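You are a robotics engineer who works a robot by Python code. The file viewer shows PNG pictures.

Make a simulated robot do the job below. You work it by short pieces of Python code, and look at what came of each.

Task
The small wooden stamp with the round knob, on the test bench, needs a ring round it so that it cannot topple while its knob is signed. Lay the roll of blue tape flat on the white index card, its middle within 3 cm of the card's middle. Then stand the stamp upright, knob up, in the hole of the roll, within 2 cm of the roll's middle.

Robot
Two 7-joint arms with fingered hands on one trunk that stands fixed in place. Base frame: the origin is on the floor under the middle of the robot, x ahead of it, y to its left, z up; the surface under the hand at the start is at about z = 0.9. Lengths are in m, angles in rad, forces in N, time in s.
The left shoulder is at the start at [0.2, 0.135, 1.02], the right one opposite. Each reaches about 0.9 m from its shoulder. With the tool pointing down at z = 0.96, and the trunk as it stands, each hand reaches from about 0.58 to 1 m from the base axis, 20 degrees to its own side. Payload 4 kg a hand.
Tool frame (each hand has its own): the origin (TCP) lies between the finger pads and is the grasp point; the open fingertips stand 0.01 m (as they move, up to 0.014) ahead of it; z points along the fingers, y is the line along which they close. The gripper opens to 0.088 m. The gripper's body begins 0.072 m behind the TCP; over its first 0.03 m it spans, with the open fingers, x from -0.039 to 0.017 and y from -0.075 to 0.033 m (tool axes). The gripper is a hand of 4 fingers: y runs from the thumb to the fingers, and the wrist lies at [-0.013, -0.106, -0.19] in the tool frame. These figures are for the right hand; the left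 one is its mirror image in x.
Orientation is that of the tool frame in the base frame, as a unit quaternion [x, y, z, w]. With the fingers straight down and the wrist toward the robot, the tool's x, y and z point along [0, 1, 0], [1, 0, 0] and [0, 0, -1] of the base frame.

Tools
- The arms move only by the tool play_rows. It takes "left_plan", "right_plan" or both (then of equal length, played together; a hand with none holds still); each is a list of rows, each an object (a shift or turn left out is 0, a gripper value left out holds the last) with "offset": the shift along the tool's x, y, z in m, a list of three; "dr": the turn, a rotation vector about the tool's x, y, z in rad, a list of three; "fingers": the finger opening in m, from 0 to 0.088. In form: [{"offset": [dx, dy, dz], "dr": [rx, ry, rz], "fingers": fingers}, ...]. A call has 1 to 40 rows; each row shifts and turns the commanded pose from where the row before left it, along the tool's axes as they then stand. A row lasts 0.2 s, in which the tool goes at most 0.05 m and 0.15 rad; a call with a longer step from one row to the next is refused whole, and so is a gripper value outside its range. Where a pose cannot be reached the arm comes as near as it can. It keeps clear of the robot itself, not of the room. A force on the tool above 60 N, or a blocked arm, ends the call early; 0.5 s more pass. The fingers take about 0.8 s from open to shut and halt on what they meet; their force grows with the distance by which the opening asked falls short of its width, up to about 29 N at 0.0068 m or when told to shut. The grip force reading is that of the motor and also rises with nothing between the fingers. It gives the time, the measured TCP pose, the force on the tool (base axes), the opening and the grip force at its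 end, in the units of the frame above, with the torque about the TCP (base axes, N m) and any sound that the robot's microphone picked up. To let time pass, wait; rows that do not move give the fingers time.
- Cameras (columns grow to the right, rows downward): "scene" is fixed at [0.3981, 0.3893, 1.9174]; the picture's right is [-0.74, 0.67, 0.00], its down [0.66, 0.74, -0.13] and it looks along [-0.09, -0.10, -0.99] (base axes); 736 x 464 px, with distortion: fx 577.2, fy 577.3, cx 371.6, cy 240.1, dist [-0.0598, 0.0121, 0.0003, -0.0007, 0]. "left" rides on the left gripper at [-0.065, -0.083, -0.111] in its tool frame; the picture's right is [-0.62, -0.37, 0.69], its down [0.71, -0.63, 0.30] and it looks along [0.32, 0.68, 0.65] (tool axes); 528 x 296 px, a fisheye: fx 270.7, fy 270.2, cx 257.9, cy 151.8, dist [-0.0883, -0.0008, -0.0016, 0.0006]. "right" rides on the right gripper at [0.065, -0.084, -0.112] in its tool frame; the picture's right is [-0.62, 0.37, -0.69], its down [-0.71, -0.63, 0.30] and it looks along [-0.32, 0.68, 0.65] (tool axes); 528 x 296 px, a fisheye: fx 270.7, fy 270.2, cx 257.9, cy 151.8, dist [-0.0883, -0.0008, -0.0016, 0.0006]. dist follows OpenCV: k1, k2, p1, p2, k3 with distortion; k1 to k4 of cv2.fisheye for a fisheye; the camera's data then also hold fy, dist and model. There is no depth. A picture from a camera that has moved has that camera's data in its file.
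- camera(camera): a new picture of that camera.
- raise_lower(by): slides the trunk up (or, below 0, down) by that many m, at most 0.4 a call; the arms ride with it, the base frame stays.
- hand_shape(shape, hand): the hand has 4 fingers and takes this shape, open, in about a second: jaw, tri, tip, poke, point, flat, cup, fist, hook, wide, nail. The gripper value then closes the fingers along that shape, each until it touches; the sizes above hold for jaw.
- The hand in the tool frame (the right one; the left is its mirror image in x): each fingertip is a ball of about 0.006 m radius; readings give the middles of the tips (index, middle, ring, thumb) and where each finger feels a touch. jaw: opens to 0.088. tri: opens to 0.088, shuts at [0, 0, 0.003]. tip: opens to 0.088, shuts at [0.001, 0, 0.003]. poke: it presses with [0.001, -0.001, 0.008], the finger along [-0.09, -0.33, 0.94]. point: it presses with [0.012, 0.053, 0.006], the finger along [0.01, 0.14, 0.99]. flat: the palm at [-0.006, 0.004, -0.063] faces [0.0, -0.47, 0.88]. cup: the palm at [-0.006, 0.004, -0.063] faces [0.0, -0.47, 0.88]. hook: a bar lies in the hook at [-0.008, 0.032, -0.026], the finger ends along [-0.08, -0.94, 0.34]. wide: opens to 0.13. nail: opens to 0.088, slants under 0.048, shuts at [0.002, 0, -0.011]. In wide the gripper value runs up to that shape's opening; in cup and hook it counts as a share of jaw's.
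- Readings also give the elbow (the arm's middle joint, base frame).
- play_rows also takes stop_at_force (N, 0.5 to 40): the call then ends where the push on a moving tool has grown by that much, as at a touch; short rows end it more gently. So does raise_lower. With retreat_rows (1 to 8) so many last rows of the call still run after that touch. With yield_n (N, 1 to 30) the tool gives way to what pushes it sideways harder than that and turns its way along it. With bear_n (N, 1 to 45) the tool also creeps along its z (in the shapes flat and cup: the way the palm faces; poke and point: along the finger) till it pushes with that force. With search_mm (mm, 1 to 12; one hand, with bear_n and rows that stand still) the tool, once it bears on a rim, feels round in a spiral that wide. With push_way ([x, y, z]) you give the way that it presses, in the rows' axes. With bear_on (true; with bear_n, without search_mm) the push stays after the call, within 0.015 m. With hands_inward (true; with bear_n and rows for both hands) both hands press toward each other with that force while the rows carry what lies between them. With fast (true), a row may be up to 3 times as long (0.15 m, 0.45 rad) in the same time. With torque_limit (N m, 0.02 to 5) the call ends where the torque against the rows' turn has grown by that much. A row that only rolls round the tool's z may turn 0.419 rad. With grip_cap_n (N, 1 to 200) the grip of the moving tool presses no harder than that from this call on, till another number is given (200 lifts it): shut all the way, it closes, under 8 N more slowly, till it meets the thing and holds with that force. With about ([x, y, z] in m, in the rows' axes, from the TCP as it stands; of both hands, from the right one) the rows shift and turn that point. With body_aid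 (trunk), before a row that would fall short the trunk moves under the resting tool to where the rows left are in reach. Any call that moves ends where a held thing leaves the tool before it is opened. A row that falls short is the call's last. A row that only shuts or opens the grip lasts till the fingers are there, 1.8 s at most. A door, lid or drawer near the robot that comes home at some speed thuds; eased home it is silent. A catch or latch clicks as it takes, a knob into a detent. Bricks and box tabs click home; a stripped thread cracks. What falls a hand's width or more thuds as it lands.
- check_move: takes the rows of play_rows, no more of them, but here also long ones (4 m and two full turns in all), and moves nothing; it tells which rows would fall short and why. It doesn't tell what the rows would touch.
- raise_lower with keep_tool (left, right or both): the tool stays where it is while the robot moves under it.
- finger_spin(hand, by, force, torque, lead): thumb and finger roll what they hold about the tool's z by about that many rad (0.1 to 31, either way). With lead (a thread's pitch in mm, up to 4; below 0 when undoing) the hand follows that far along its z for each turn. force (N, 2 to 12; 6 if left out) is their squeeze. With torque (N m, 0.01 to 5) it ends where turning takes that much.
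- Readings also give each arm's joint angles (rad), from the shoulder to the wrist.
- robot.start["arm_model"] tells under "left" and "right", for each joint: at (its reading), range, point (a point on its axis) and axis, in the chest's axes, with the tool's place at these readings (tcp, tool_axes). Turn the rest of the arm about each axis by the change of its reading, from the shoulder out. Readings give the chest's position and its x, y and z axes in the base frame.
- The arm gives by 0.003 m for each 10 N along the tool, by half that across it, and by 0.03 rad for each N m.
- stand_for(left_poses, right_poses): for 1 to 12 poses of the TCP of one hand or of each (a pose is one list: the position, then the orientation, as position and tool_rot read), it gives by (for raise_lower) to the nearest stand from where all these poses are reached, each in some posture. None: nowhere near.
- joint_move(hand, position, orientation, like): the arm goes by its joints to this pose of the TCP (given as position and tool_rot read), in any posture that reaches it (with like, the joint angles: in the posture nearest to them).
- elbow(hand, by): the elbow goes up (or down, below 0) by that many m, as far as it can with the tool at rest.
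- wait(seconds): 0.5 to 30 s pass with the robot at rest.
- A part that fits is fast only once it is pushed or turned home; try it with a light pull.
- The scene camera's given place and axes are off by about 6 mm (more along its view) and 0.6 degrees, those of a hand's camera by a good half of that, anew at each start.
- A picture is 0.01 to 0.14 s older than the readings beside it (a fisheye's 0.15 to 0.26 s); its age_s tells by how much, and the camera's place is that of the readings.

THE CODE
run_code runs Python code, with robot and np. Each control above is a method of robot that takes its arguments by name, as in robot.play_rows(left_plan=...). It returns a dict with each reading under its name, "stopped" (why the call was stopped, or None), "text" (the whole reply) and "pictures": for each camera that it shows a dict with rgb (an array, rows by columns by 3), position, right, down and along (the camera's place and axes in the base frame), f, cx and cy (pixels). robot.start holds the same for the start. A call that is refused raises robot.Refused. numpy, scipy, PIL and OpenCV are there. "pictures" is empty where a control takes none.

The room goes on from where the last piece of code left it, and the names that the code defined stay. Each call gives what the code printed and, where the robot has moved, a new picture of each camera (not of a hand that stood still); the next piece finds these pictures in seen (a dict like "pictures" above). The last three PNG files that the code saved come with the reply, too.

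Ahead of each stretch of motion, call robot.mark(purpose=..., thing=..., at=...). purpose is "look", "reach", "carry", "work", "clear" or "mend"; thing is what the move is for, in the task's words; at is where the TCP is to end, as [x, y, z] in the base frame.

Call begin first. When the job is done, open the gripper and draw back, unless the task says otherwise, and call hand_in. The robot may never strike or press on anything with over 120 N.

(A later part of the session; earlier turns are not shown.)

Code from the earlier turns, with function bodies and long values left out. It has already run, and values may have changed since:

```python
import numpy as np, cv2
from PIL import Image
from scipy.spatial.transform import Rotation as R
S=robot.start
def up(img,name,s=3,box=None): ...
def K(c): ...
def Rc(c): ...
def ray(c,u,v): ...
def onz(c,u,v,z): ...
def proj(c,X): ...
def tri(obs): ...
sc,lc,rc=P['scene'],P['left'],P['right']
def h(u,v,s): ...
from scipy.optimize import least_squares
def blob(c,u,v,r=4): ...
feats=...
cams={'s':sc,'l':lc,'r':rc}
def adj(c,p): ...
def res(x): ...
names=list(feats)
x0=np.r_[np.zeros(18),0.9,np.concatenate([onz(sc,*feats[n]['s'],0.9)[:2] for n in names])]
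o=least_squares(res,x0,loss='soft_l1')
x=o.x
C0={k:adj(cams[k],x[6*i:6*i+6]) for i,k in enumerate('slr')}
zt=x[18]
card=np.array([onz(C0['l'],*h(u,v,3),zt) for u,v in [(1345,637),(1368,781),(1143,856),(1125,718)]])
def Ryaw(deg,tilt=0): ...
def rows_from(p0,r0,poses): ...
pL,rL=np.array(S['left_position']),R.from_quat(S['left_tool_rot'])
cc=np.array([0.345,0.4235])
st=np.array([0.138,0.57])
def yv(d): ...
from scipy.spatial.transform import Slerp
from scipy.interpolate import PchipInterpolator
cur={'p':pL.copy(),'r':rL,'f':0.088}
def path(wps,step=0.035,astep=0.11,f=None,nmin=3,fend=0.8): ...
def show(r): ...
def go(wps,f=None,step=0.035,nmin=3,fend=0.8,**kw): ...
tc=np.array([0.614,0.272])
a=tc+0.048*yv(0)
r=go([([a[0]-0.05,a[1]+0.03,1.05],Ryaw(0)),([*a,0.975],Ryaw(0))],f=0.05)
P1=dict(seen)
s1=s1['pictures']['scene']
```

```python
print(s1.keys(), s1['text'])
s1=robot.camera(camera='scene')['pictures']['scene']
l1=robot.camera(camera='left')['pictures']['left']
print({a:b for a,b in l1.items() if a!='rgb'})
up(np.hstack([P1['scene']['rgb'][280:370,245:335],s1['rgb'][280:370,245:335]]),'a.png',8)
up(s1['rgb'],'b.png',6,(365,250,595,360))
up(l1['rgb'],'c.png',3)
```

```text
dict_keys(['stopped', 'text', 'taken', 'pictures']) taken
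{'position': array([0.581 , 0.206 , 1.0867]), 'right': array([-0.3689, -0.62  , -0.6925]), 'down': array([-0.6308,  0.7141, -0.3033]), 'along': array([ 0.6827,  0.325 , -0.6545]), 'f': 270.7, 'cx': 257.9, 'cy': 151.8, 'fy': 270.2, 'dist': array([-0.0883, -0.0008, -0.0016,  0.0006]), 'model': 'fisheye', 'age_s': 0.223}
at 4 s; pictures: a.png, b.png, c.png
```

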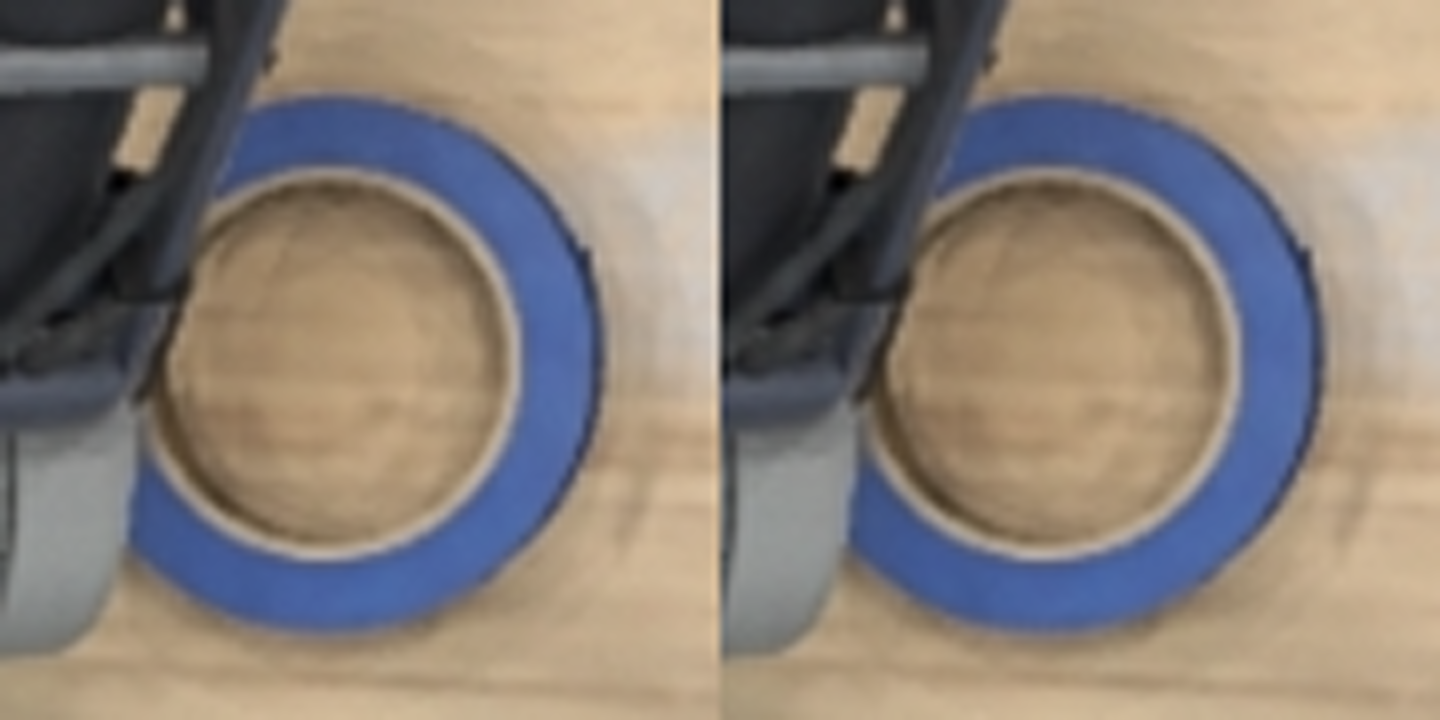

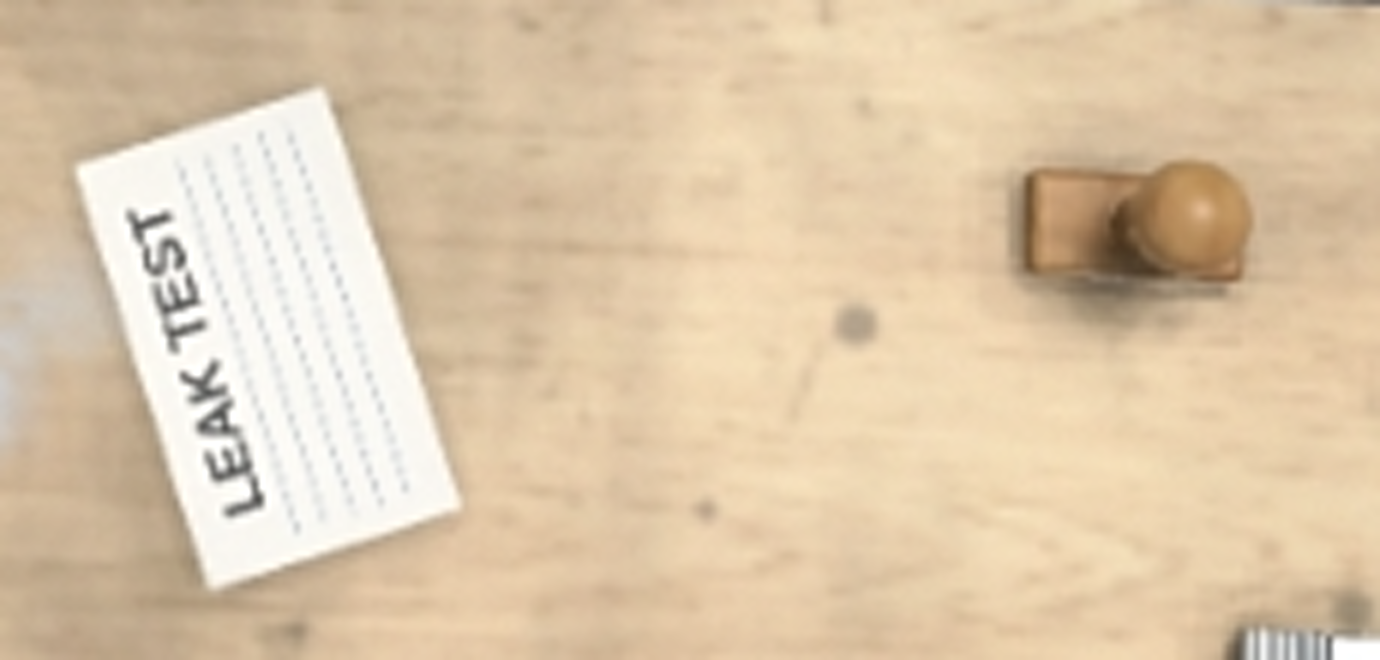

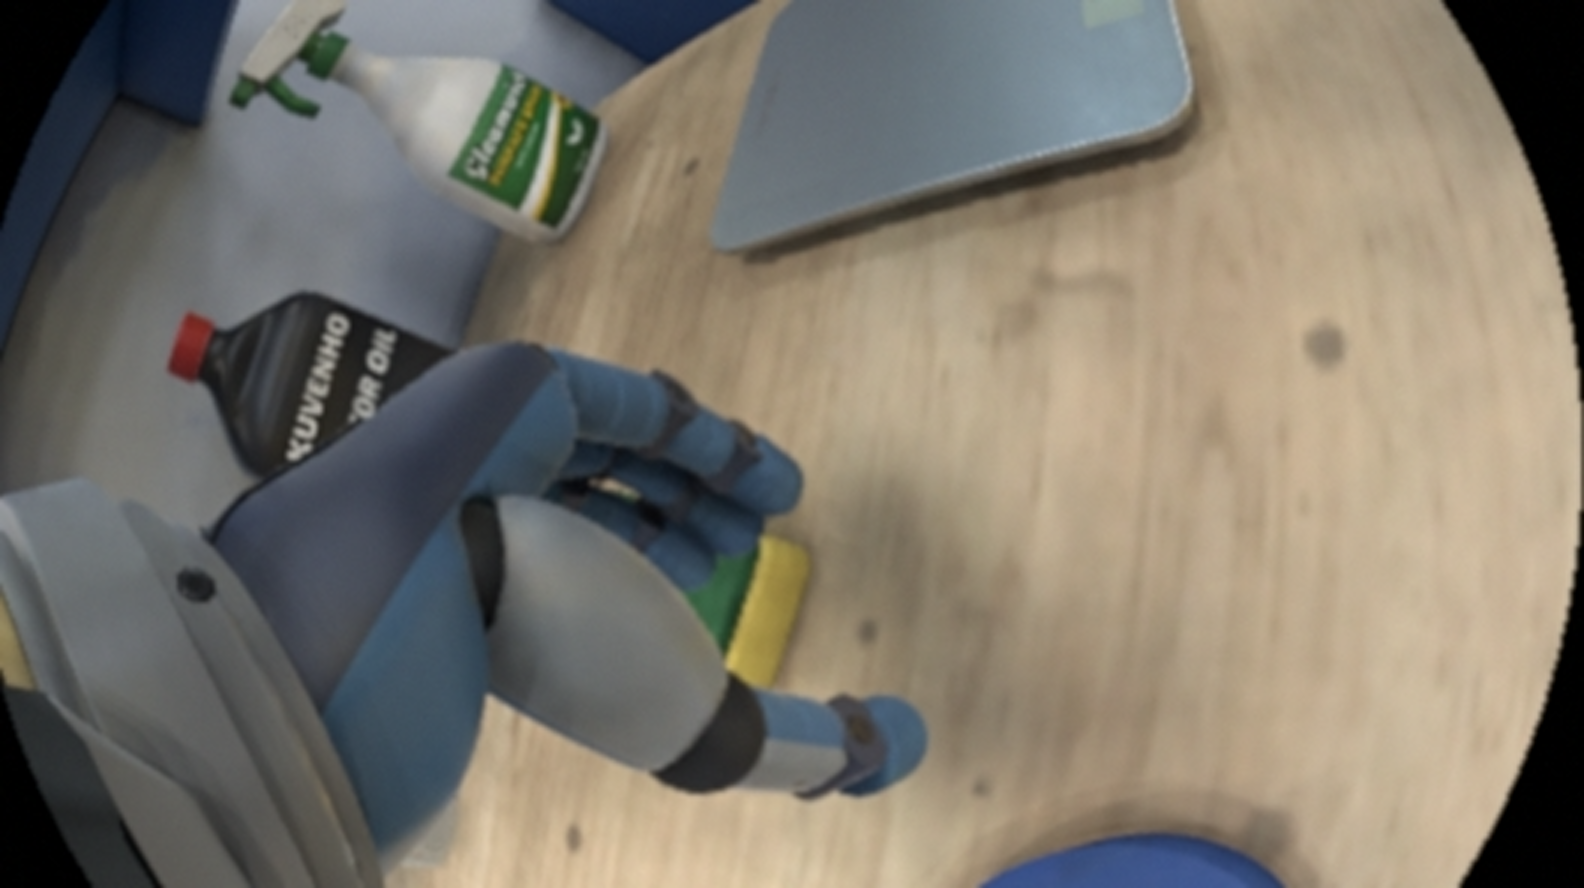

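```python
def adjc(c,p):
    c=dict(c); M0=Rc(c); U,_,Vt=np.linalg.svd(M0); M0=U@Vt
    M=M0@R.from_rotvec(p[3:6]).as_matrix()
    c['position']=np.array(c['position'])+M0@p[:3]; c['right'],c['down'],c['along']=M.T; return c
views={'s':('s',sc),'l':('l',lc),'r':('r',rc),'l1':('l',l1)}
feats.pop('g',None)
feats['a']['l1']=blob(l1,*h(1325,344,3),9)
feats['d']['l1']=blob(l1,*h(867,631,3),5)
feats['e']['l1']=blob(l1,*h(981,788,3),4)
feats['f']={'s':blob(sc,*h(638,889,2)),'l':blob(lc,*h(909,490,3))}
feats['g']={'s':blob(sc,*h(98,913,2)),'l1':blob(l1,*h(692,166,3),3)}
feats['k']={'l':blob(lc,*h(862,385,3)),'l1':blob(l1,*h(574,838,3),5)}
def sb(u,v): return (365+(u+.5)/6-.5,250+(v+.5)/6-.5)
feats['ca']['s']=sb(75,166); feats['cb']['s']=sb(323,85)
feats['cc']={'s':sb(464,508),'l':h(1143,856,3)}; feats['cd']={'s':sb(210,592),'l':h(1125,718,3)}
feats['m']={'s':blob(s1,*sb(293,630),3),'l':blob(lc,*h(1099,763,3),3)}
def BA(verbose=True):
    global CAL,zt,PT,VC
    names=list(feats); vs=[v for v in views if views[v][0]=='l']; nv=len(vs)
    def first(n):
        k=list(feats[n])[0]; return onz(views[k][1],*feats[n][k],0.9)[:2]
    x0=np.r_[np.zeros(18),0.9,np.zeros(6*nv),np.concatenate([first(n) for n in names])]; b=19+6*nv
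    sg={'s':np.r_[.004,.004,.008,[.007]*3],'l':np.r_[[.003]*3,[.005]*3],'r':np.r_[[.003]*3,[.005]*3]}
    def cs_(x):
        cs={}
        for v,(k,c) in views.items():
            i='slr'.index(k); p=x[6*i:6*i+6].copy()
            if v in vs: j=vs.index(v); p=p+x[19+6*j:25+6*j]
            cs[v]=adjc(c,p)
        return cs
    def res(x):
        cs=cs_(x); r=[]
        for j,n in enumerate(names):
            X=[*x[b+2*j:b+2+2*j],x[18]]
            for k,uv in feats[n].items(): r+=list((proj(cs[k],X)[0]-uv)/0.4)
        for i,k in enumerate('slr'): r+=list(x[6*i:6*i+6]/sg[k])
        r+=list(x[19:b]/np.tile([.001]*3+[.002]*3,nv))
        return np.array(r)
    o=least_squares(res,x0,loss='soft_l1',x_scale=0.001); x=o.x; VC=cs_(x)
    CAL={k:x[6*i:6*i+6] for i,k in enumerate('slr')}; zt=x[18]; PT={n:x[b+2*j:b+2+2*j] for j,n in enumerate(names)}
    print(CAL,'zt',zt,'sd',np.sqrt(np.linalg.inv(o.jac.T@o.jac)[18,18])); print(x[19:b].reshape(-1,6))
    if verbose:
        for n in names: print(n,PT[n],{k:np.round(proj(VC[k],[*PT[n],zt])[0]-uv,1).tolist() for k,uv in feats[n].items()})
BA()
card=np.array([PT[k] for k in ['ca','cb','cc','cd']]); print(card.mean(0),[np.linalg.norm(card[i]-card[(i+1)%4]) for i in range(4)])
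print('old tape top',tri([(VC['s'],190+(436+.5)/10-.5,300+(462+.5)/10-.5),(VC['l'],340+(362+.5)/10-.5,40+(354+.5)/10-.5),(VC['r'],*h(120,210,3))]))
print('new tape',onz(VC['s'],245+329/8-.44,280+365/8-.44,zt+0.024))
```

```text
{'s': array([-0.0019,  0.0038,  0.0103, -0.0068, -0.0006,  0.0027]), 'l': array([-0.0029, -0.0001, -0.0124,  0.002 ,  0.0018, -0.0048]), 'r': array([-0.0016,  0.0017,  0.0015,  0.002 , -0.0015, -0.0026])} zt 0.9036564754577932 sd 0.0038387554445179226
[[-0.0007 -0.0001 -0.0003 -0.0005 -0.0018 -0.0025]
 [ 0.0004  0.0001 -0.      0.0009  0.0027  0.0011]]
a [0.6493 0.1477] {'s': [0.1, -0.2], 'l': [-0.2, 0.0], 'r': [-0.0, 0.1], 'l1': [-0.1, -0.1]}
b [0.457  0.2271] {'s': [0.2, -0.0], 'l': [-0.1, -0.2]}
c [ 0.8371 -0.0424] {'s': [0.1, 0.1], 'r': [0.1, 0.1]}
d [0.6929 0.3002] {'s': [-0.4, -0.1], 'l': [-0.1, -0.0], 'r': [0.2, -0.2], 'l1': [0.1, 0.4]}
e [0.6307 0.2948] {'s': [-0.1, -0.3], 'r': [-0.2, 0.2], 'l1': [-0.3, -0.1]}
corner [ 0.7593 -0.151 ] {'s': [-0.1, -0.3], 'r': [-0.1, -0.2]}
ca [0.3515 0.3477] {'s': [0.0, -0.0], 'l': [-0.0, -0.0]}
cb [0.2825 0.3789] {'s': [0.0, 0.1], 'l': [0.1, 0.0]}
f [0.6143 0.4907] {'s': [-0.2, 0.1], 'l': [0.1, 0.2]}
g [1.0026 0.2354] {'s': [0.8, 27.9], 'l1': [1.3, -12.9]}
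k [0.7114 0.4741] {'l': [-0.2, -0.2], 'l1': [0.1, 0.1]}
cc [0.3348 0.4954] {'s': [0.0, 0.0], 'l': [0.0, -0.0]}
cd [0.4051 0.4637] {'s': [-0.2, 0.0], 'l': [0.0, 0.2]}
m [0.3948 0.4883] {'s': [-0.0, 0.1], 'l': [0.1, 0.0]}
[0.3435 0.4214] [np.float64(0.07576297757339777), np.float64(0.12768140627413269), np.float64(0.07709372076848094), np.float64(0.12770606742336635)]
old tape top (array([0.6109, 0.2709, 0.9225]), [array([-0.4, -0.1]), array([0. , 0.2]), array([-0.2, -0.1])])
new tape [0.521  0.3055 0.9277]
at 4 s; pictures: none, as the robot has not moved
```

```python
feats.pop('g',None)
def tool2base(r,q): return np.array(r['left_position'])+R.from_quat(r['left_tool_rot']).apply(q)
print('tips raw',proj(l1,tool2base(r,r['left_fingertips']))*3+1,'cal',proj(VC['l1'],tool2base(r,r['left_fingertips']))*3+1)
tc=np.array([0.521,0.3055]); cc=card.mean(0); st=np.array([0.138,0.567])
for y1,y2,y3,y4 in [(10,30,60,25),(15,35,60,20)]:
    a=tc+0.048*yv(y1); b=cc+0.048*yv(y2)
    poses=[([*a,0.97],Ryaw(y1)),([*a,0.912],Ryaw(y1)),([*a,0.97],Ryaw(y1)),([*b,0.97],Ryaw(y2)),([*b,0.912],Ryaw(y2)),([*b,1.03],Ryaw(y2)),([*st,1.03],Ryaw(y3)),([*st,0.95],Ryaw(y3)),([*st,1.01],Ryaw(y3)),([*cc,1.01],Ryaw(y4)),([*cc,0.95],Ryaw(y4)),([*cc,1.1],Ryaw(y4))]
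    print((y1,y2,y3,y4),robot.check_move(left_plan=rows_from(cur['p'],cur['r'],poses))['text'])
```

```text
tips raw [[772.0646 487.529 ]
 [731.6847 532.9951]
 [684.1696 570.1527]
 [889.1458 746.2981]] cal [[779.7114 488.0394]
 [741.4798 530.497 ]
 [696.4598 565.3635]
 [889.2787 726.1594]]
(10, 30, 60, 25) every row is in reach
left fingertips at the last pose, as now bent (base frame): [[0.373, 0.429, 1.096], [0.368, 0.442, 1.097], [0.362, 0.454, 1.1], [0.314, 0.407, 1.097]]
(15, 35, 60, 20) every row is in reach
left fingertips at the last pose, as now bent (base frame): [[0.374, 0.426, 1.096], [0.369, 0.439, 1.097], [0.364, 0.453, 1.1], [0.313, 0.409, 1.097]]
at 4 s; pictures: scene
```

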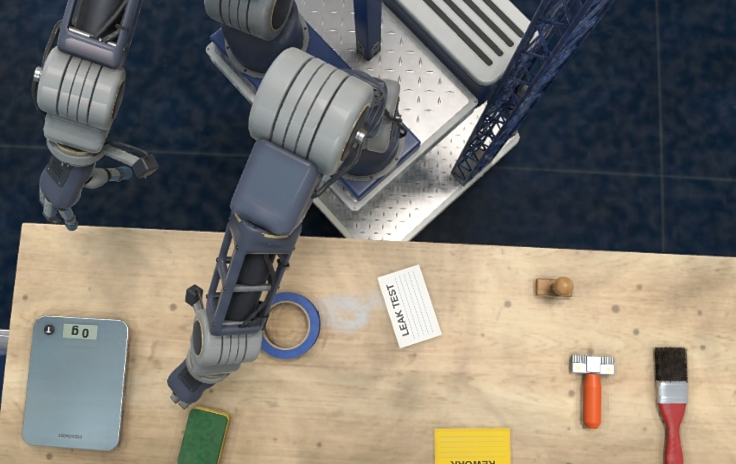

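```python
a=tc+0.048*yv(10)
robot.mark(purpose='reach',thing='roll of blue tape',at=[*map(float,a),0.914])
r=go([([*a,0.958],Ryaw(10))])
show(r)
l2=robot.camera(camera='left')['pictures']['left']
c2=adjc(l2,CAL['l'])
def circ(c,rad,z,n=90):
    t=np.linspace(0,2*np.pi,n); return np.c_[c[0]+rad*np.cos(t),c[1]+rad*np.sin(t),np.full(n,z)]
def overlay(c,curves,name,s=3,box=None):
    img=cv2.resize(c['rgb'],None,fx=s,fy=s,interpolation=cv2.INTER_CUBIC).copy()
    for X in curves:
        for u,v in proj(c,X): cv2.circle(img,(int(round((u+.5)*s-.5)),int(round((v+.5)*s-.5))),1,(255,0,0),-1)
    if box: img=img[box[1]*s:box[3]*s,box[0]*s:box[2]*s]
    Image.fromarray(img).save(name)
overlay(c2,[circ(tc,0.0565,zt+0.024),circ(tc,0.038,zt+0.024),circ(tc,0.038,zt)],'a.png')
```

```text
stopped None
time 5.1
left_position [0.5688, 0.3132, 0.9591]
left_tool_rot [0.643, 0.766, 0.0, 0.0]
left_ft_force [-0.1, 0.2, -0.4]
left_wrist_torque [0.01, 0.0, -0.01]
left_width 0.0498
left_gripper_force 0.0
left_fingertips [[-0.0049, 0.0305, 0.0032], [0.0093, 0.0306, 0.0033], [0.0232, 0.0311, 0.0004], [-0.0002, -0.0322, 0.003]]
left_joint angles [1.011, 0.134, 0.457, 2.332, 1.122, 0.197, -1.459]
left_elbow [0.2596, 0.1968, 1.3722]
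chest position [0.2, -0.0003, 1.0191]
at 5 s; pictures: scene, left, a.png
```

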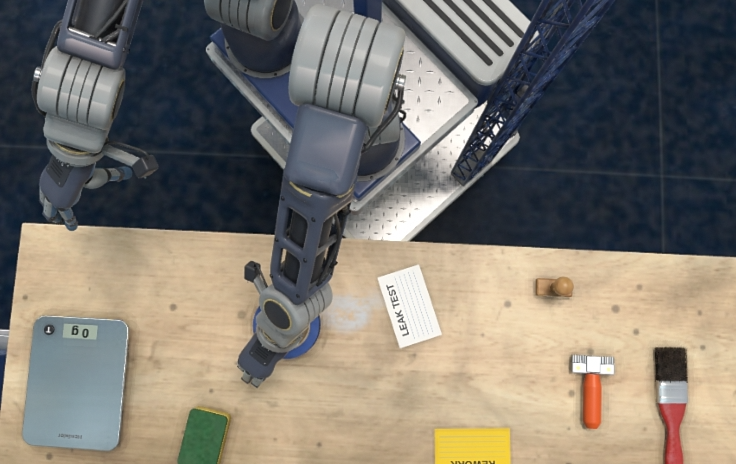

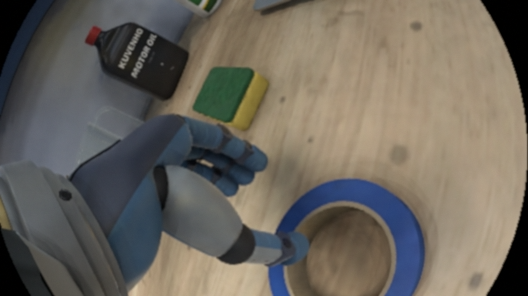

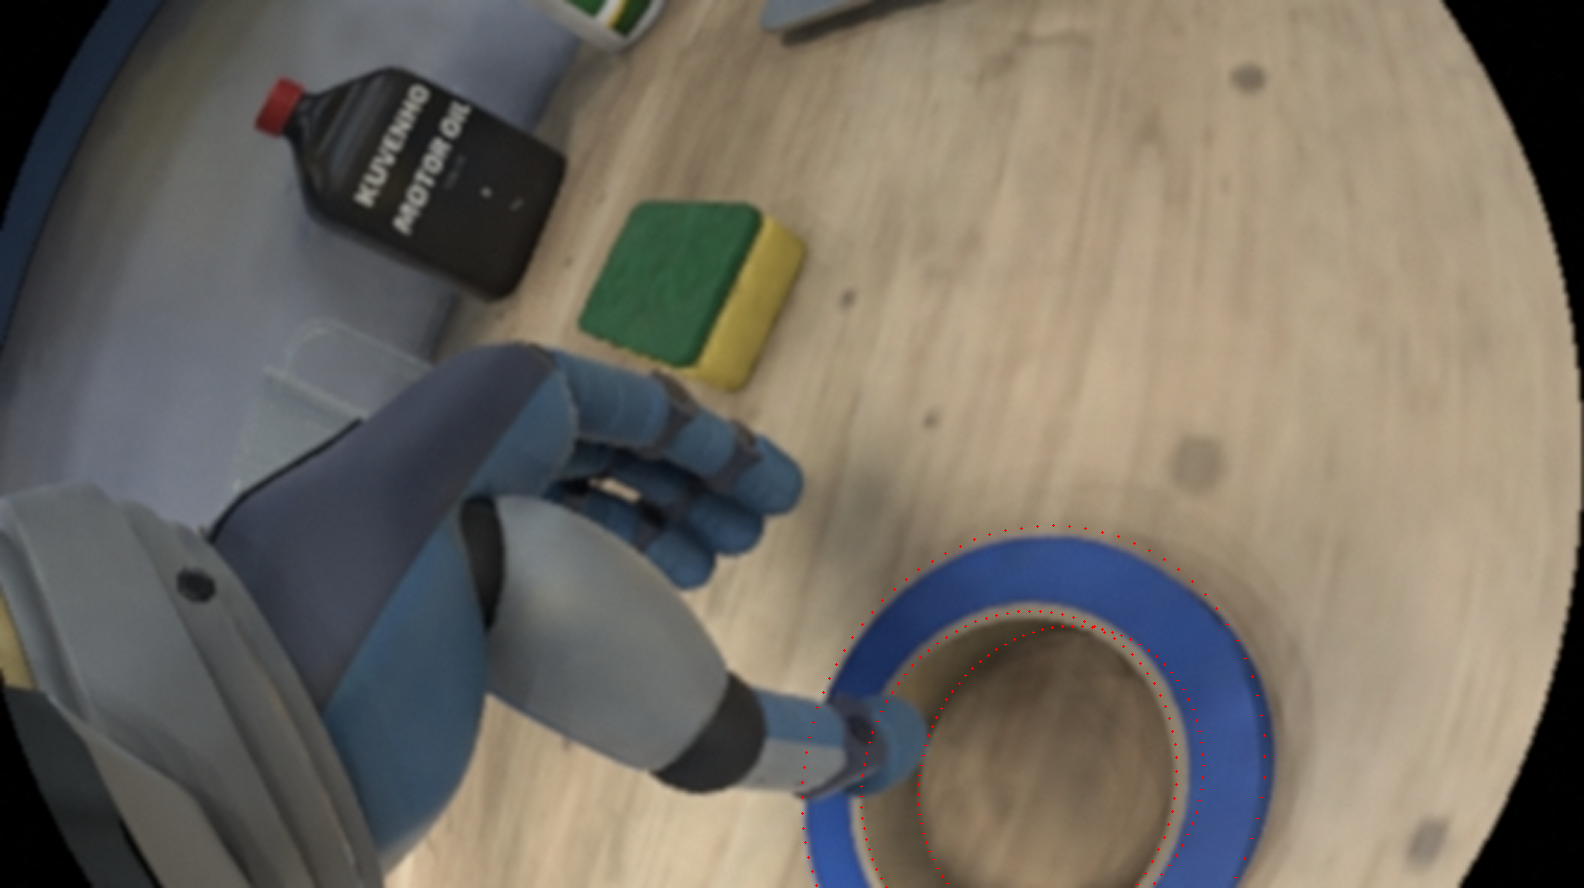

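```python
views['l2']=('l',l2)
feats['a']['l2']=blob(l2,*h(1248,77,3),8)
feats['d']['l2']=blob(l2,*h(848,298,3),4)
feats['e']['l2']=blob(l2,*h(931,420,3),4)
feats['b']['l2']=blob(l2,*h(1428,840,3),10)
BA()
card=np.array([PT[k] for k in ['ca','cb','cc','cd']]); print(card.mean(0),[np.linalg.norm(card[i]-card[(i+1)%4]) for i in range(4)])
def bluemask(img):
    f=img.astype(float); return (f[...,2]-f[...,0])/(f.sum(2)+1)
from scipy.ndimage import map_coordinates
def ring_edges(c,ctr,z,rad,sign,angs,w=0.006,thr=0.08):
    m=bluemask(c['rgb']); out=[]
    for t in np.radians(angs):
        rr=np.linspace(rad-w,rad+w,49); X=np.c_[ctr[0]+rr*np.cos(t),ctr[1]+rr*np.sin(t),np.full(49,z)]; uv=proj(c,X)
        if uv.min()<1 or uv[:,0].max()>m.shape[1]-2 or uv[:,1].max()>m.shape[0]-2: continue
        v=map_coordinates(m,[uv[:,1],uv[:,0]],order=1)*sign
        lo,hi=v[:6].mean(),v[-6:].mean()
        if hi-lo<0.2: continue
        i=np.argmax(v>(lo+hi)/2)
        if i==0: continue
        fr=((lo+hi)/2-v[i-1])/(v[i]-v[i-1]); out.append(uv[i-1]+fr*(uv[i]-uv[i-1]))
    return np.array(out)
def fit_ring(obs,ctr,z,rad):
    def f(p): return np.concatenate([[np.linalg.norm(onz(c,u,v,p[2])[:2]-p[:2])-p[3] for u,v in e] for c,e in obs])*1000
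    o=least_squares(f,[*ctr,z,rad],loss='soft_l1',f_scale=0.3,x_scale=0.001); return o.x,np.median(np.abs(o.fun)),[len(e) for c,e in obs]
cs1=adjc(s1,CAL['s']); A=np.arange(0,360,5)
print(fit_ring([(c,ring_edges(c,tc,0.926,0.040,1,A)) for c in (cs1,VC['l2'])],tc,0.926,0.04))
print(fit_ring([(c,ring_edges(c,[.611,.271],0.924,0.040,1,A)) for c in (VC['s'],VC['l'],VC['r'])],[.611,.271],0.926,0.04))
```

```text
{'s': array([-0.0004,  0.0026,  0.0101, -0.0081, -0.0015,  0.0041]), 'l': array([-0.0023, -0.0005, -0.0126, -0.    ,  0.0006, -0.0068]), 'r': array([-0.0015,  0.0023,  0.0013,  0.0013, -0.0018, -0.0025])} zt 0.9024626678318296 sd 0.003540693381334136
[[-0.0008  0.0002 -0.0001 -0.0004 -0.001  -0.0005]
 [ 0.0008  0.0005  0.0003 -0.0001  0.0011 -0.0001]
 [-0.0002 -0.0011 -0.0007  0.0005 -0.     -0.0001]]
a [0.6494 0.1475] {'s': [0.1, 0.1], 'l': [-0.0, -0.1], 'r': [0.1, -0.0], 'l1': [0.0, 0.0], 'l2': [0.0, 0.0]}
b [0.4569 0.2273] {'s': [0.1, 0.2], 'l': [-0.1, -0.1], 'l2': [0.1, 0.1]}
c [ 0.8373 -0.0434] {'s': [0.1, 0.1], 'r': [0.1, 0.1]}
d [0.6928 0.3006] {'s': [-0.1, 0.1], 'l': [-0.0, -0.1], 'r': [0.2, -0.2], 'l1': [0.1, 0.1], 'l2': [0.1, 0.0]}
e [0.6302 0.2948] {'s': [0.1, -0.4], 'r': [-0.3, 0.4], 'l1': [-0.2, -0.1], 'l2': [-0.2, -0.2]}
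corner [ 0.7591 -0.1521] {'s': [-0.1, -0.2], 'r': [-0.2, -0.2]}
ca [0.3511 0.3479] {'s': [-0.1, -0.1], 'l': [-0.1, 0.1]}
cb [0.282  0.3791] {'s': [-0.1, 0.0], 'l': [0.0, 0.1]}
f [0.6144 0.4912] {'s': [-0.0, 0.1], 'l': [0.2, 0.1]}
k [0.7106 0.4751] {'l': [-0.1, 0.1], 'l1': [0.2, -0.0]}
cc [0.3343 0.4959] {'s': [0.0, -0.1], 'l': [-0.1, -0.1]}
cd [0.4047 0.4641] {'s': [-0.2, -0.0], 'l': [-0.0, 0.2]}
m [0.3945 0.4888] {'s': [0.0, 0.1], 'l': [0.1, -0.0]}
[0.343  0.4218] [np.float64(0.07588049495134853), np.float64(0.1279448668319184), np.float64(0.07722583275592045), np.float64(0.1279582885794356)]
(array([0.5205, 0.305 , 0.9282, 0.0411]), np.float64(0.07151849417343092), [57, 41])
(array([0.6096, 0.2716, 0.926 , 0.0412]), np.float64(0.13440923640915814), [72, 72, 72])
at 5 s; pictures: none, as the robot has not moved
```

```python
tc=np.array([0.5205,0.305]); a=tc+0.0475*yv(10)
r=go([([a[0]-0.0005,a[1]+0.0005,0.9145],Ryaw(10))],f=0.042,step=0.02,stop_at_force=6)
show(r)
if not r['stopped']:
    r=robot.play_rows(left_plan=[{'fingers':0.0}],grip_cap_n=22); cur['f']=0.0
    print(r['text'])
```

```text
stopped None
time 7.2
left_position [0.5675, 0.3121, 0.9147]
left_tool_rot [0.643, 0.766, -0.001, 0.0]
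left_ft_force [-0.5, 0.1, -0.1]
left_wrist_torque [-0.01, -0.01, -0.02]
left_width 0.0412
left_gripper_force 0.3
left_fingertips [[-0.0049, 0.0274, 0.0032], [0.0086, 0.027, 0.0031], [0.0228, 0.028, 0.0008], [0.0003, -0.0274, 0.0029]]
left_joint angles [1.002, 0.251, 0.461, 2.382, 2.007, 0.148, -2.384]
left_elbow [0.2784, 0.2293, 1.3613]
chest position [0.2, -0.0002, 1.0189]
time: 8.9
left_position: [0.5675, 0.3123, 0.9151]
left_tool_rot: [0.643, 0.766, 0.0, -0.001]
left_ft_force: [0.1, -0.5, 0.4]
left_mean force: [0.1, -0.09, 0.1]
left_wrist_torque: [0.03, -0.04, 0.01]
left_width: 0.0079
left_gripper_force: 18.9
left_shape: jaw
left_fingertips: [[-0.0049, 0.008, 0.0039], [0.0091, 0.0081, 0.0027], [0.023, 0.0045, 0.0015], [0.0003, -0.0141, 0.0033]]
left_touch: [[-0.0052, 0.0053, 0.004], [0.0077, 0.0041, 0.0033], [0.0221, 0.0, 0.0011], [0.0004, -0.0117, 0.0021]]
left_joint angles: [1.004, 0.25, 0.461, 2.382, 2.005, 0.148, -2.382]
left_elbow: [0.2782, 0.2268, 1.3612]
right_position: [0.5765, 0.0168, 1.1363]
right_tool_rot: [0.707, 0.707, -0.001, 0.0]
right_ft_force: [-0.8, -0.3, 0.4]
right_mean force: [-0.03, -0.21, -0.1]
right_wrist_torque: [-0.02, -0.01, -0.04]
right_width: 0.0874
right_gripper_force: 0.1
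right_shape: jaw
right_fingertips: [[0.0051, 0.0488, 0.0024], [-0.0087, 0.0498, 0.0032], [-0.0228, 0.0498, 0.0006], [0.0, -0.05, 0.0004]]
right_joint angles: [-0.429, -0.141, 0.044, 1.998, -0.41, 0.74, 0.703]
right_elbow: [0.1866, -0.1398, 1.3816]
left joints allow a turn about the tool's z of: [0.0, 0.0]
trunk travel left (down, up): [-0.475, 0.295]
chest position: [0.2, -0.0003, 1.0189]
chest axes: [[1.0, 0.0, -0.0011], [0.0, 1.0, -0.0002], [0.0011, 0.0002, 1.0]]
at 9 s; pictures: scene, left
```

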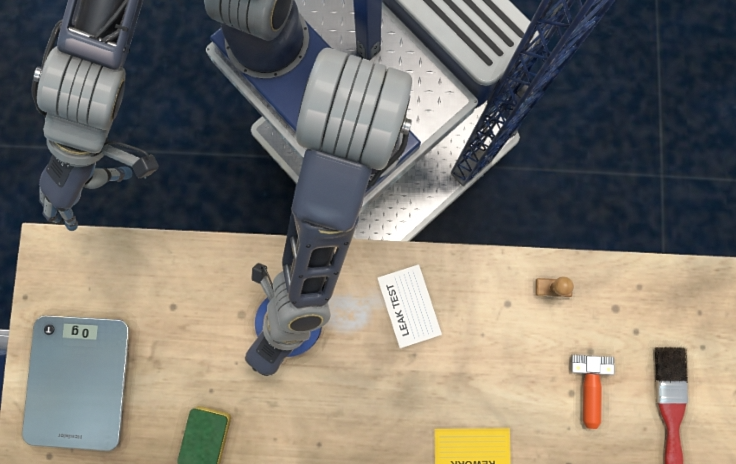

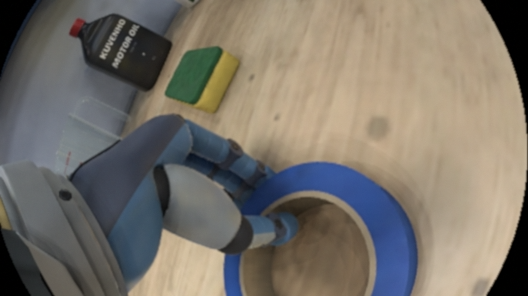

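```python
l3=robot.camera(camera='left')['pictures']['left']; c3=adjc(l3,CAL['l'])
e=ring_edges(c3,tc,0.927,0.041,1,A)
def fit_fixed(c,e,ctr,z,rad):
    Q=np.array([onz(c,u,v,z)[:2] for u,v in e])
    o=least_squares(lambda p:(np.linalg.norm(Q-p[:2],axis=1)-p[2])*1000,[*ctr,rad],loss='soft_l1',f_scale=0.3,x_scale=0.001); return o.x,np.median(np.abs(o.fun)),len(e)
fx=fit_fixed(c3,e,tc,0.9275,0.041); print(fx)
off=R.from_quat(r['left_tool_rot']).inv().apply(np.r_[fx[0][:2],0.9275]-np.array(r['left_position'])); print('ring in tool',off)
cc=card.mean(0)
for y2 in (20,30,40):
    b=cc-Ryaw(y2).apply(off)[:2]
    wps=[([cur['p'][0]-0.005,cur['p'][1]+0.003,0.955],Ryaw(10)),([*(0.5*(cur['p'][:2]+b)),0.975],Ryaw((10+y2)/2)),([*b,0.94],Ryaw(y2))]
    rows,poses=path(wps,step=0.03)
    rows+=rows_from(poses[-1][0],poses[-1][1],[([*b,0.914],Ryaw(y2)),([*b,0.96],Ryaw(y2)),([*b,1.0],Ryaw(y2))])
    print(y2,b,len(rows),robot.check_move(left_plan=rows)['text'])
```

```text
(array([0.5164, 0.3033, 0.0411]), np.float64(0.03757352298057806), 36)
ring in tool [-0.     -0.0519 -0.0123]
20 [0.3918 0.4396] 14 every row is in reach
left fingertips at the last pose, as now bent (base frame): [[0.401, 0.436, 0.996], [0.396, 0.451, 0.997], [0.388, 0.461, 0.999], [0.379, 0.434, 0.998]]
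30 [0.388  0.4478] 14 every row is in reach
left fingertips at the last pose, as now bent (base frame): [[0.398, 0.446, 0.996], [0.39, 0.459, 0.997], [0.38, 0.469, 0.999], [0.376, 0.44, 0.998]]
40 [0.3828 0.4552] 15 every row is in reach
left fingertips at the last pose, as now bent (base frame): [[0.393, 0.455, 0.996], [0.382, 0.467, 0.997], [0.371, 0.474, 0.999], [0.372, 0.445, 0.998]]
at 9 s; pictures: scene
```

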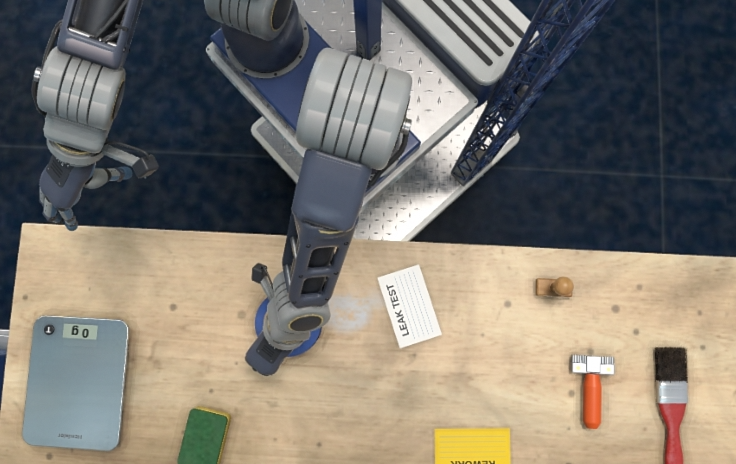

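```python
y2=25; b=cc-Ryaw(y2).apply(off)[:2]
robot.mark(purpose='carry',thing='roll of blue tape',at=[*map(float,b),0.915])
r=go([([cur['p'][0]-0.005,cur['p'][1]+0.003,0.955],Ryaw(10)),([*(0.5*(cur['p'][:2]+b)),0.975],Ryaw((10+y2)/2)),([*b,0.938],Ryaw(y2))],step=0.03)
show(r)
l4=robot.camera(camera='left')['pictures']['left']; c4=adjc(l4,CAL['l'])
ctr=tool2base(r,off); print(ctr,cc)
e4=ring_edges(c4,ctr,ctr[2],0.041,1,A); print(fit_fixed(c4,e4,ctr[:2],ctr[2],0.041))
cl=np.concatenate([np.linspace([*card[i],zt],[*card[(i+1)%4],zt],25) for i in range(4)])
overlay(c4,[circ(ctr,0.0411,ctr[2]),circ(ctr,0.056,ctr[2]),cl],'a.png')
```

```text
stopped None
time 12.3
left_position [0.3897, 0.4417, 0.9382]
left_tool_rot [0.536, 0.844, 0.002, -0.001]
left_ft_force [0.6, 0.7, -1.4]
left_wrist_torque [0.04, -0.06, -0.01]
left_width 0.0037
left_gripper_force 22.2
left_fingertips [[-0.0058, 0.0079, 0.0037], [0.0092, 0.0065, 0.0038], [0.023, 0.0015, 0.0003], [-0.0011, -0.014, 0.0033]]
left_joint angles [1.457, 0.119, 0.208, 2.436, 1.332, 0.442, -2.018]
left_elbow [0.2161, 0.2122, 1.3728]
chest position [0.1998, -0.0002, 1.0194]
left_touch [[-0.005, 0.0048, 0.0039], [0.008, 0.0028, 0.0039], [0.0208, -0.0021, 0.0011], [-0.0008, -0.0108, 0.0038]]
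[0.3427 0.4195 0.9504] [0.343  0.4218]
(array([0.3447, 0.4174, 0.0423]), np.float64(0.22253035796008375), 33)
at 12 s; pictures: scene, left, a.png
```

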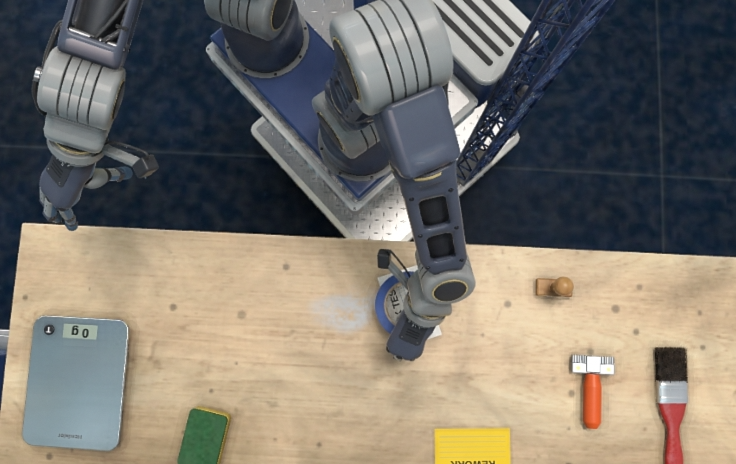

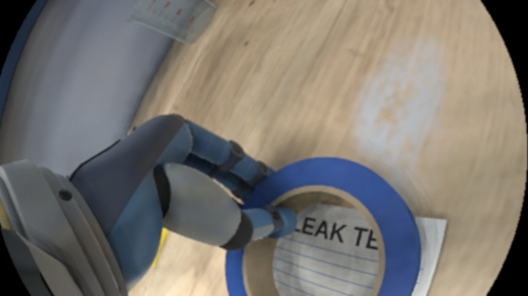

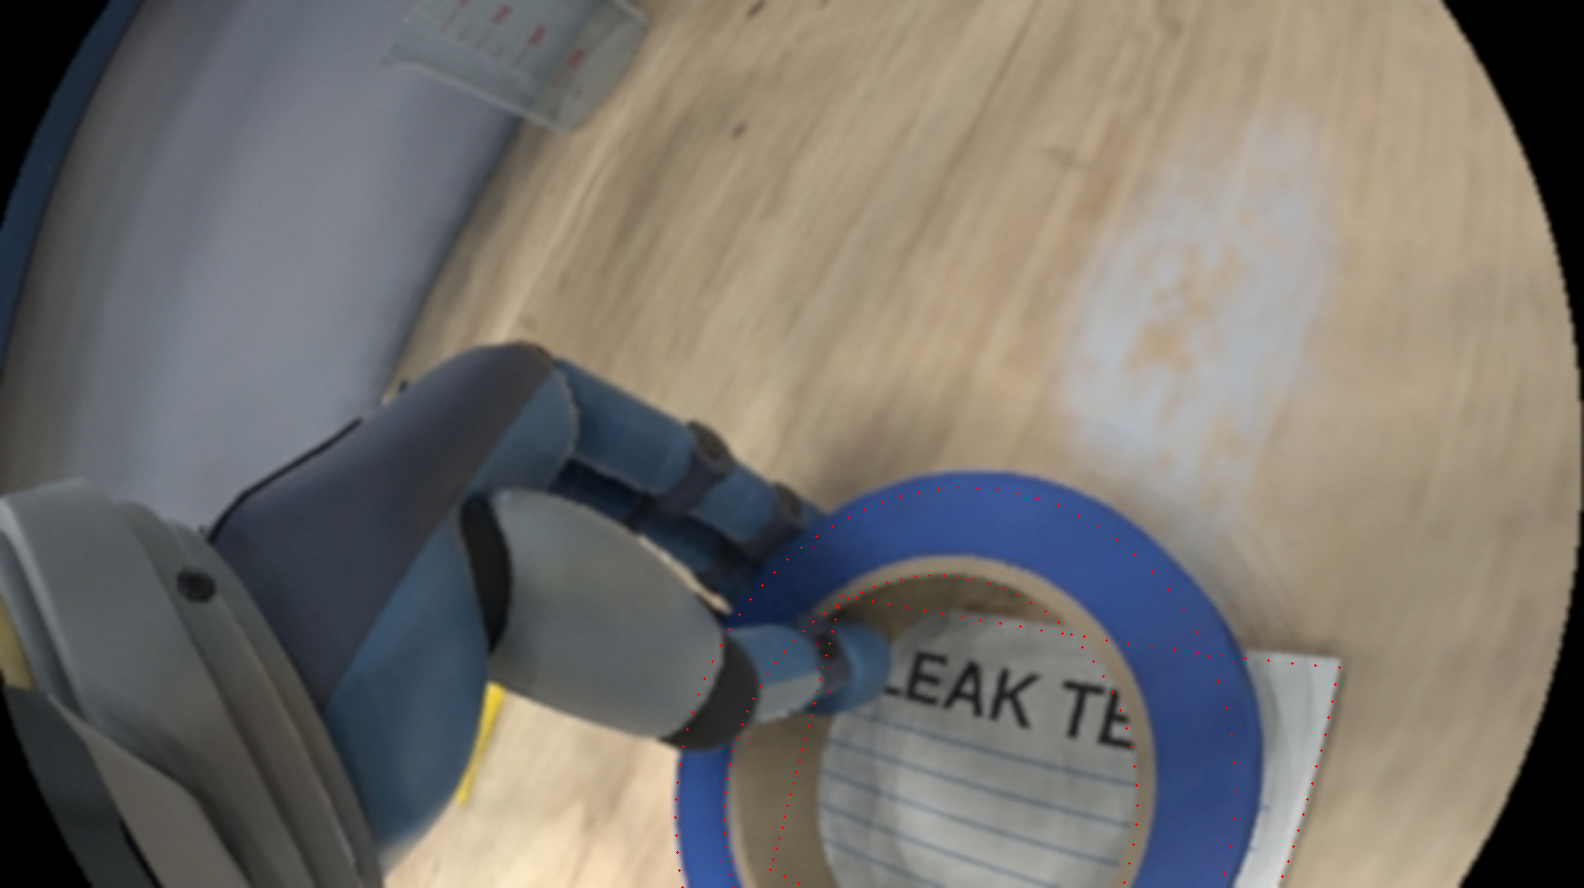

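```python
eo3=ring_edges(c3,fx[0][:2],0.9275,0.056,-1,np.arange(-170,-20,4),w=0.006)
print('outer',fit_fixed(c3,eo3,fx[0][:2],0.9275,0.056))
def fit_pose(c,es,rads,ctr):
    def f(p):
        n=np.array([p[3],p[4],1.]); n/=np.linalg.norm(n); o=np.array(c['position']); out=[]
        for e,rad in zip(es,rads):
            for u,v in e:
                d=ray(c,u,v); X=o+d*((p[:3]-o)@n)/(d@n); out.append(np.linalg.norm(X-p[:3])-rad)
        return np.array(out)*1000
    o=least_squares(f,[*ctr,0,0],loss='soft_l1',f_scale=0.2,x_scale=[.001]*3+[.02]*2); return o.x,np.median(np.abs(o.fun))
ro=fit_fixed(c3,eo3,fx[0][:2],0.9275,0.056)[0][2]
print('on table',fit_pose(c3,[e,eo3],[0.0411,0.0565],[*fx[0][:2],0.9275]))
eo4=ring_edges(c4,[0.3447,0.4174],ctr[2],0.058,-1,np.r_[np.arange(-170,-10,4),np.arange(70,130,4)],w=0.006)
e4=ring_edges(c4,[0.3447,0.4174],ctr[2],0.0423,1,np.arange(0,360,3))
print('held',fit_pose(c4,[e4,eo4],[0.0411,0.0565],ctr),len(e4),len(eo4))
```

```text
outer (array([0.5122, 0.3052, 0.0598]), np.float64(0.3504449951404337), 27)
on table (array([ 0.5141,  0.3018,  0.9303, -0.0227,  0.0288]), np.float64(0.3115537877028812))
held (array([ 0.3459,  0.4172,  0.949 , -0.0228, -0.0655]), np.float64(0.14801795163289083)) 59 32
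at 12 s; pictures: none, as the robot has not moved
```

```python
b2=b+np.array([-0.0015,0.003])
r=go([([*b2,0.912],Ryaw(y2))],step=0.008,stop_at_force=4)
show(r)
```

```text
stopped stopped in row 6 (left hand): the force on the tool changed by as much as was asked; the commanded pose now lies on the row's line, as far along as the tool got
time 14.1
left_position [0.3894, 0.4461, 0.918]
left_tool_rot [0.536, 0.844, 0.001, -0.001]
left_ft_force [0.2, 0.5, 0.3]
left_wrist_torque [-0.01, 0.01, 0.04]
left_width 0.0035
left_gripper_force 22.2
left_fingertips [[-0.0058, 0.0079, 0.0037], [0.0092, 0.0065, 0.0038], [0.0226, 0.0015, 0.0001], [-0.0011, -0.014, 0.0033]]
left_joint angles [1.461, 0.182, 0.211, 2.45, 1.473, 0.419, -2.185]
left_elbow [0.2205, 0.2345, 1.3705]
chest position [0.1998, -0.0002, 1.0193]
left_touch [[-0.0051, 0.0049, 0.0038], [0.0084, 0.0039, 0.0028], [0.0208, -0.0011, 0.0014], [-0.0006, -0.0108, 0.0028]]
at 14 s; pictures: scene, left
```

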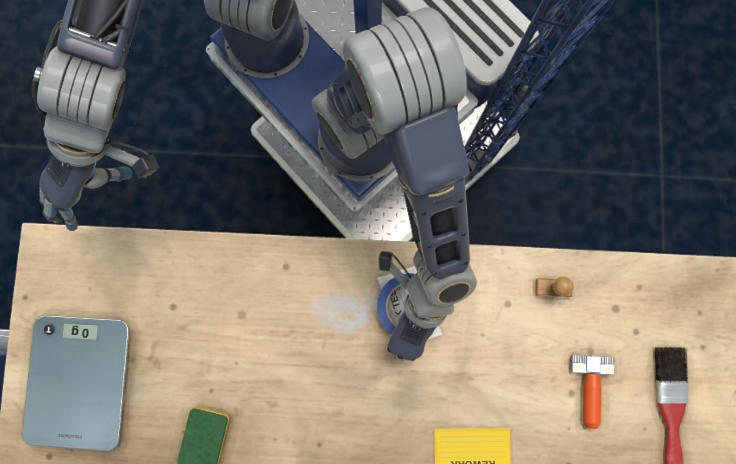

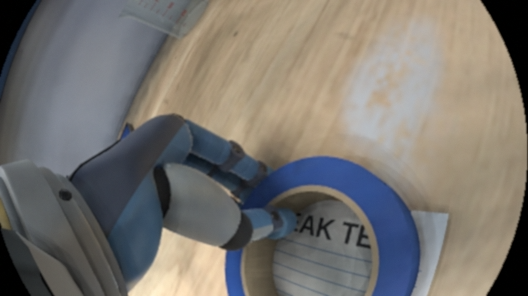

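```python
s2=robot.camera(camera='scene')['pictures']['scene']; cs2=adjc(s2,CAL['s'])
for z in (0.96,0.97,0.98): print('knob',onz(cs2,*sb(1195,214),z))
print('base',[onz(cs2,*sb(u,v),0.92) for u,v in [(1036,172),(1034,271),(1241,280)]])
st=onz(cs2,*sb(1195,214),0.968)[:2]
y3=60
robot.mark(purpose='clear',thing='roll of blue tape',at=[*map(float,cur['p'][:2]),0.975])
r=robot.play_rows(left_plan=[{'fingers':0.04}]); cur['f']=0.04
print(r['stopped'],r['left_width'],r['left_ft_force'])
p0=cur['p'].copy()
wps=[([p0[0],p0[1],0.965],Ryaw(y2)),([p0[0]-0.05,p0[1]+0.025,1.015],Ryaw(y2+6)),([0.22,0.53,1.04],Ryaw(50)),([*st,1.025],Ryaw(y3))]
rows,poses=path(wps,step=0.035)
n0=next(i for i,q in enumerate(poses) if q[0][2]>0.96)+1
for i in range(n0,len(rows)): rows[i]['fingers']=float(0.04+(0.088-0.04)*min(1,(i-n0+1)/(len(rows)-n0-2)))
print(n0,len(rows),robot.check_move(left_plan=rows)['text'])
print(np.array([q[0] for q in poses]))
```

```text
knob [0.135  0.5674 0.96  ]
knob [0.1378 0.5655 0.97  ]
knob [0.1406 0.5637 0.98  ]
base [array([0.1494, 0.5353, 0.92  ]), array([0.1696, 0.5552, 0.92  ]), array([0.1272, 0.5974, 0.92  ])]
None 0.04 [0.4, 0.5, 0.3]
3 12 every row is in reach
left fingertips at the last pose, as now bent (base frame): [[0.154, 0.586, 1.02], [0.142, 0.593, 1.021], [0.13, 0.601, 1.024], [0.123, 0.543, 1.022]]
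[[0.3894 0.4461 0.9328]
 [0.3894 0.4461 0.9593]
 [0.3794 0.4511 0.9867]
 [0.3515 0.4651 1.009 ]
 [0.3246 0.4785 1.0206]
 [0.2959 0.493  1.0294]
 [0.2653 0.5083 1.0359]
 [0.2344 0.5233 1.0396]
 [0.2042 0.5372 1.0394]
 [0.1739 0.5505 1.035 ]
 [0.1495 0.5608 1.0288]
 [0.1372 0.5659 1.025 ]]
at 16 s; pictures: scene, left
```

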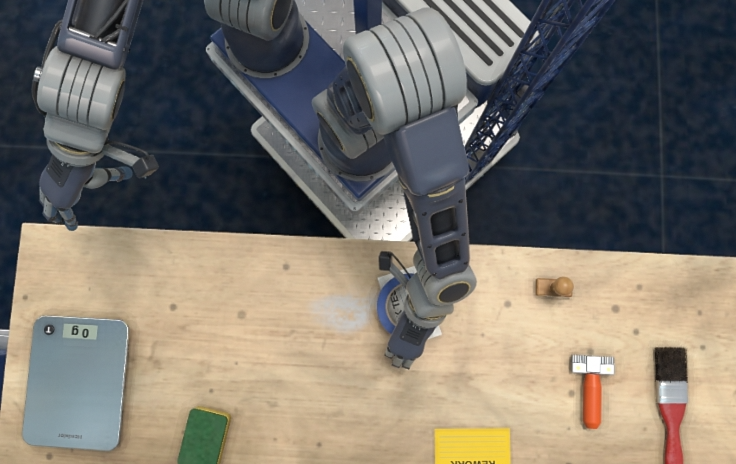

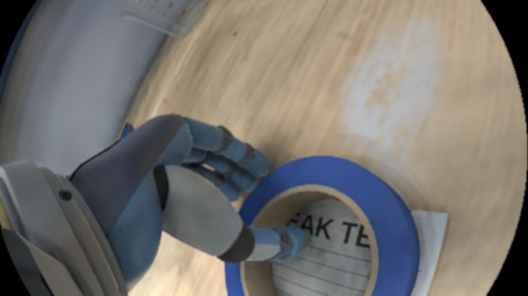

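```python
l5=robot.camera(camera='left')['pictures']['left']
r=go([([p0[0],p0[1],0.975],Ryaw(y2))],step=0.04)
robot.mark(purpose='reach',thing='wooden stamp',at=[*map(float,st),0.97])
r=go([([p0[0]-0.05,p0[1]+0.025,1.012],Ryaw(y2+6)),([0.22,0.53,1.035],Ryaw(50)),([*st,1.025],Ryaw(y3))],f=0.088)
show(r)
l6=robot.camera(camera='left')['pictures']['left']; s3=robot.camera(camera='scene')['pictures']['scene']
up(l6['rgb'],'a.png',3); up(s3['rgb'],'b.png',8,(360,255,470,360))
```

```text
stopped None
time 19.3
left_position [0.138, 0.5661, 1.0237]
left_tool_rot [0.26, 0.966, -0.002, 0.003]
left_ft_force [-0.1, -0.2, 0.7]
left_wrist_torque [0.02, -0.02, -0.02]
left_width 0.0878
left_gripper_force 0.1
left_fingertips [[-0.0051, 0.0489, 0.0024], [0.0097, 0.0494, 0.0037], [0.0232, 0.0493, 0.0003], [0.0005, -0.0502, 0.0007]]
left_joint angles [1.724, 0.148, -0.222, 2.049, 0.867, 0.712, -1.499]
left_elbow [0.1766, 0.22, 1.3705]
chest position [0.1997, -0.0002, 1.0194]
at 19 s; pictures: scene, left, a.png, b.png
```

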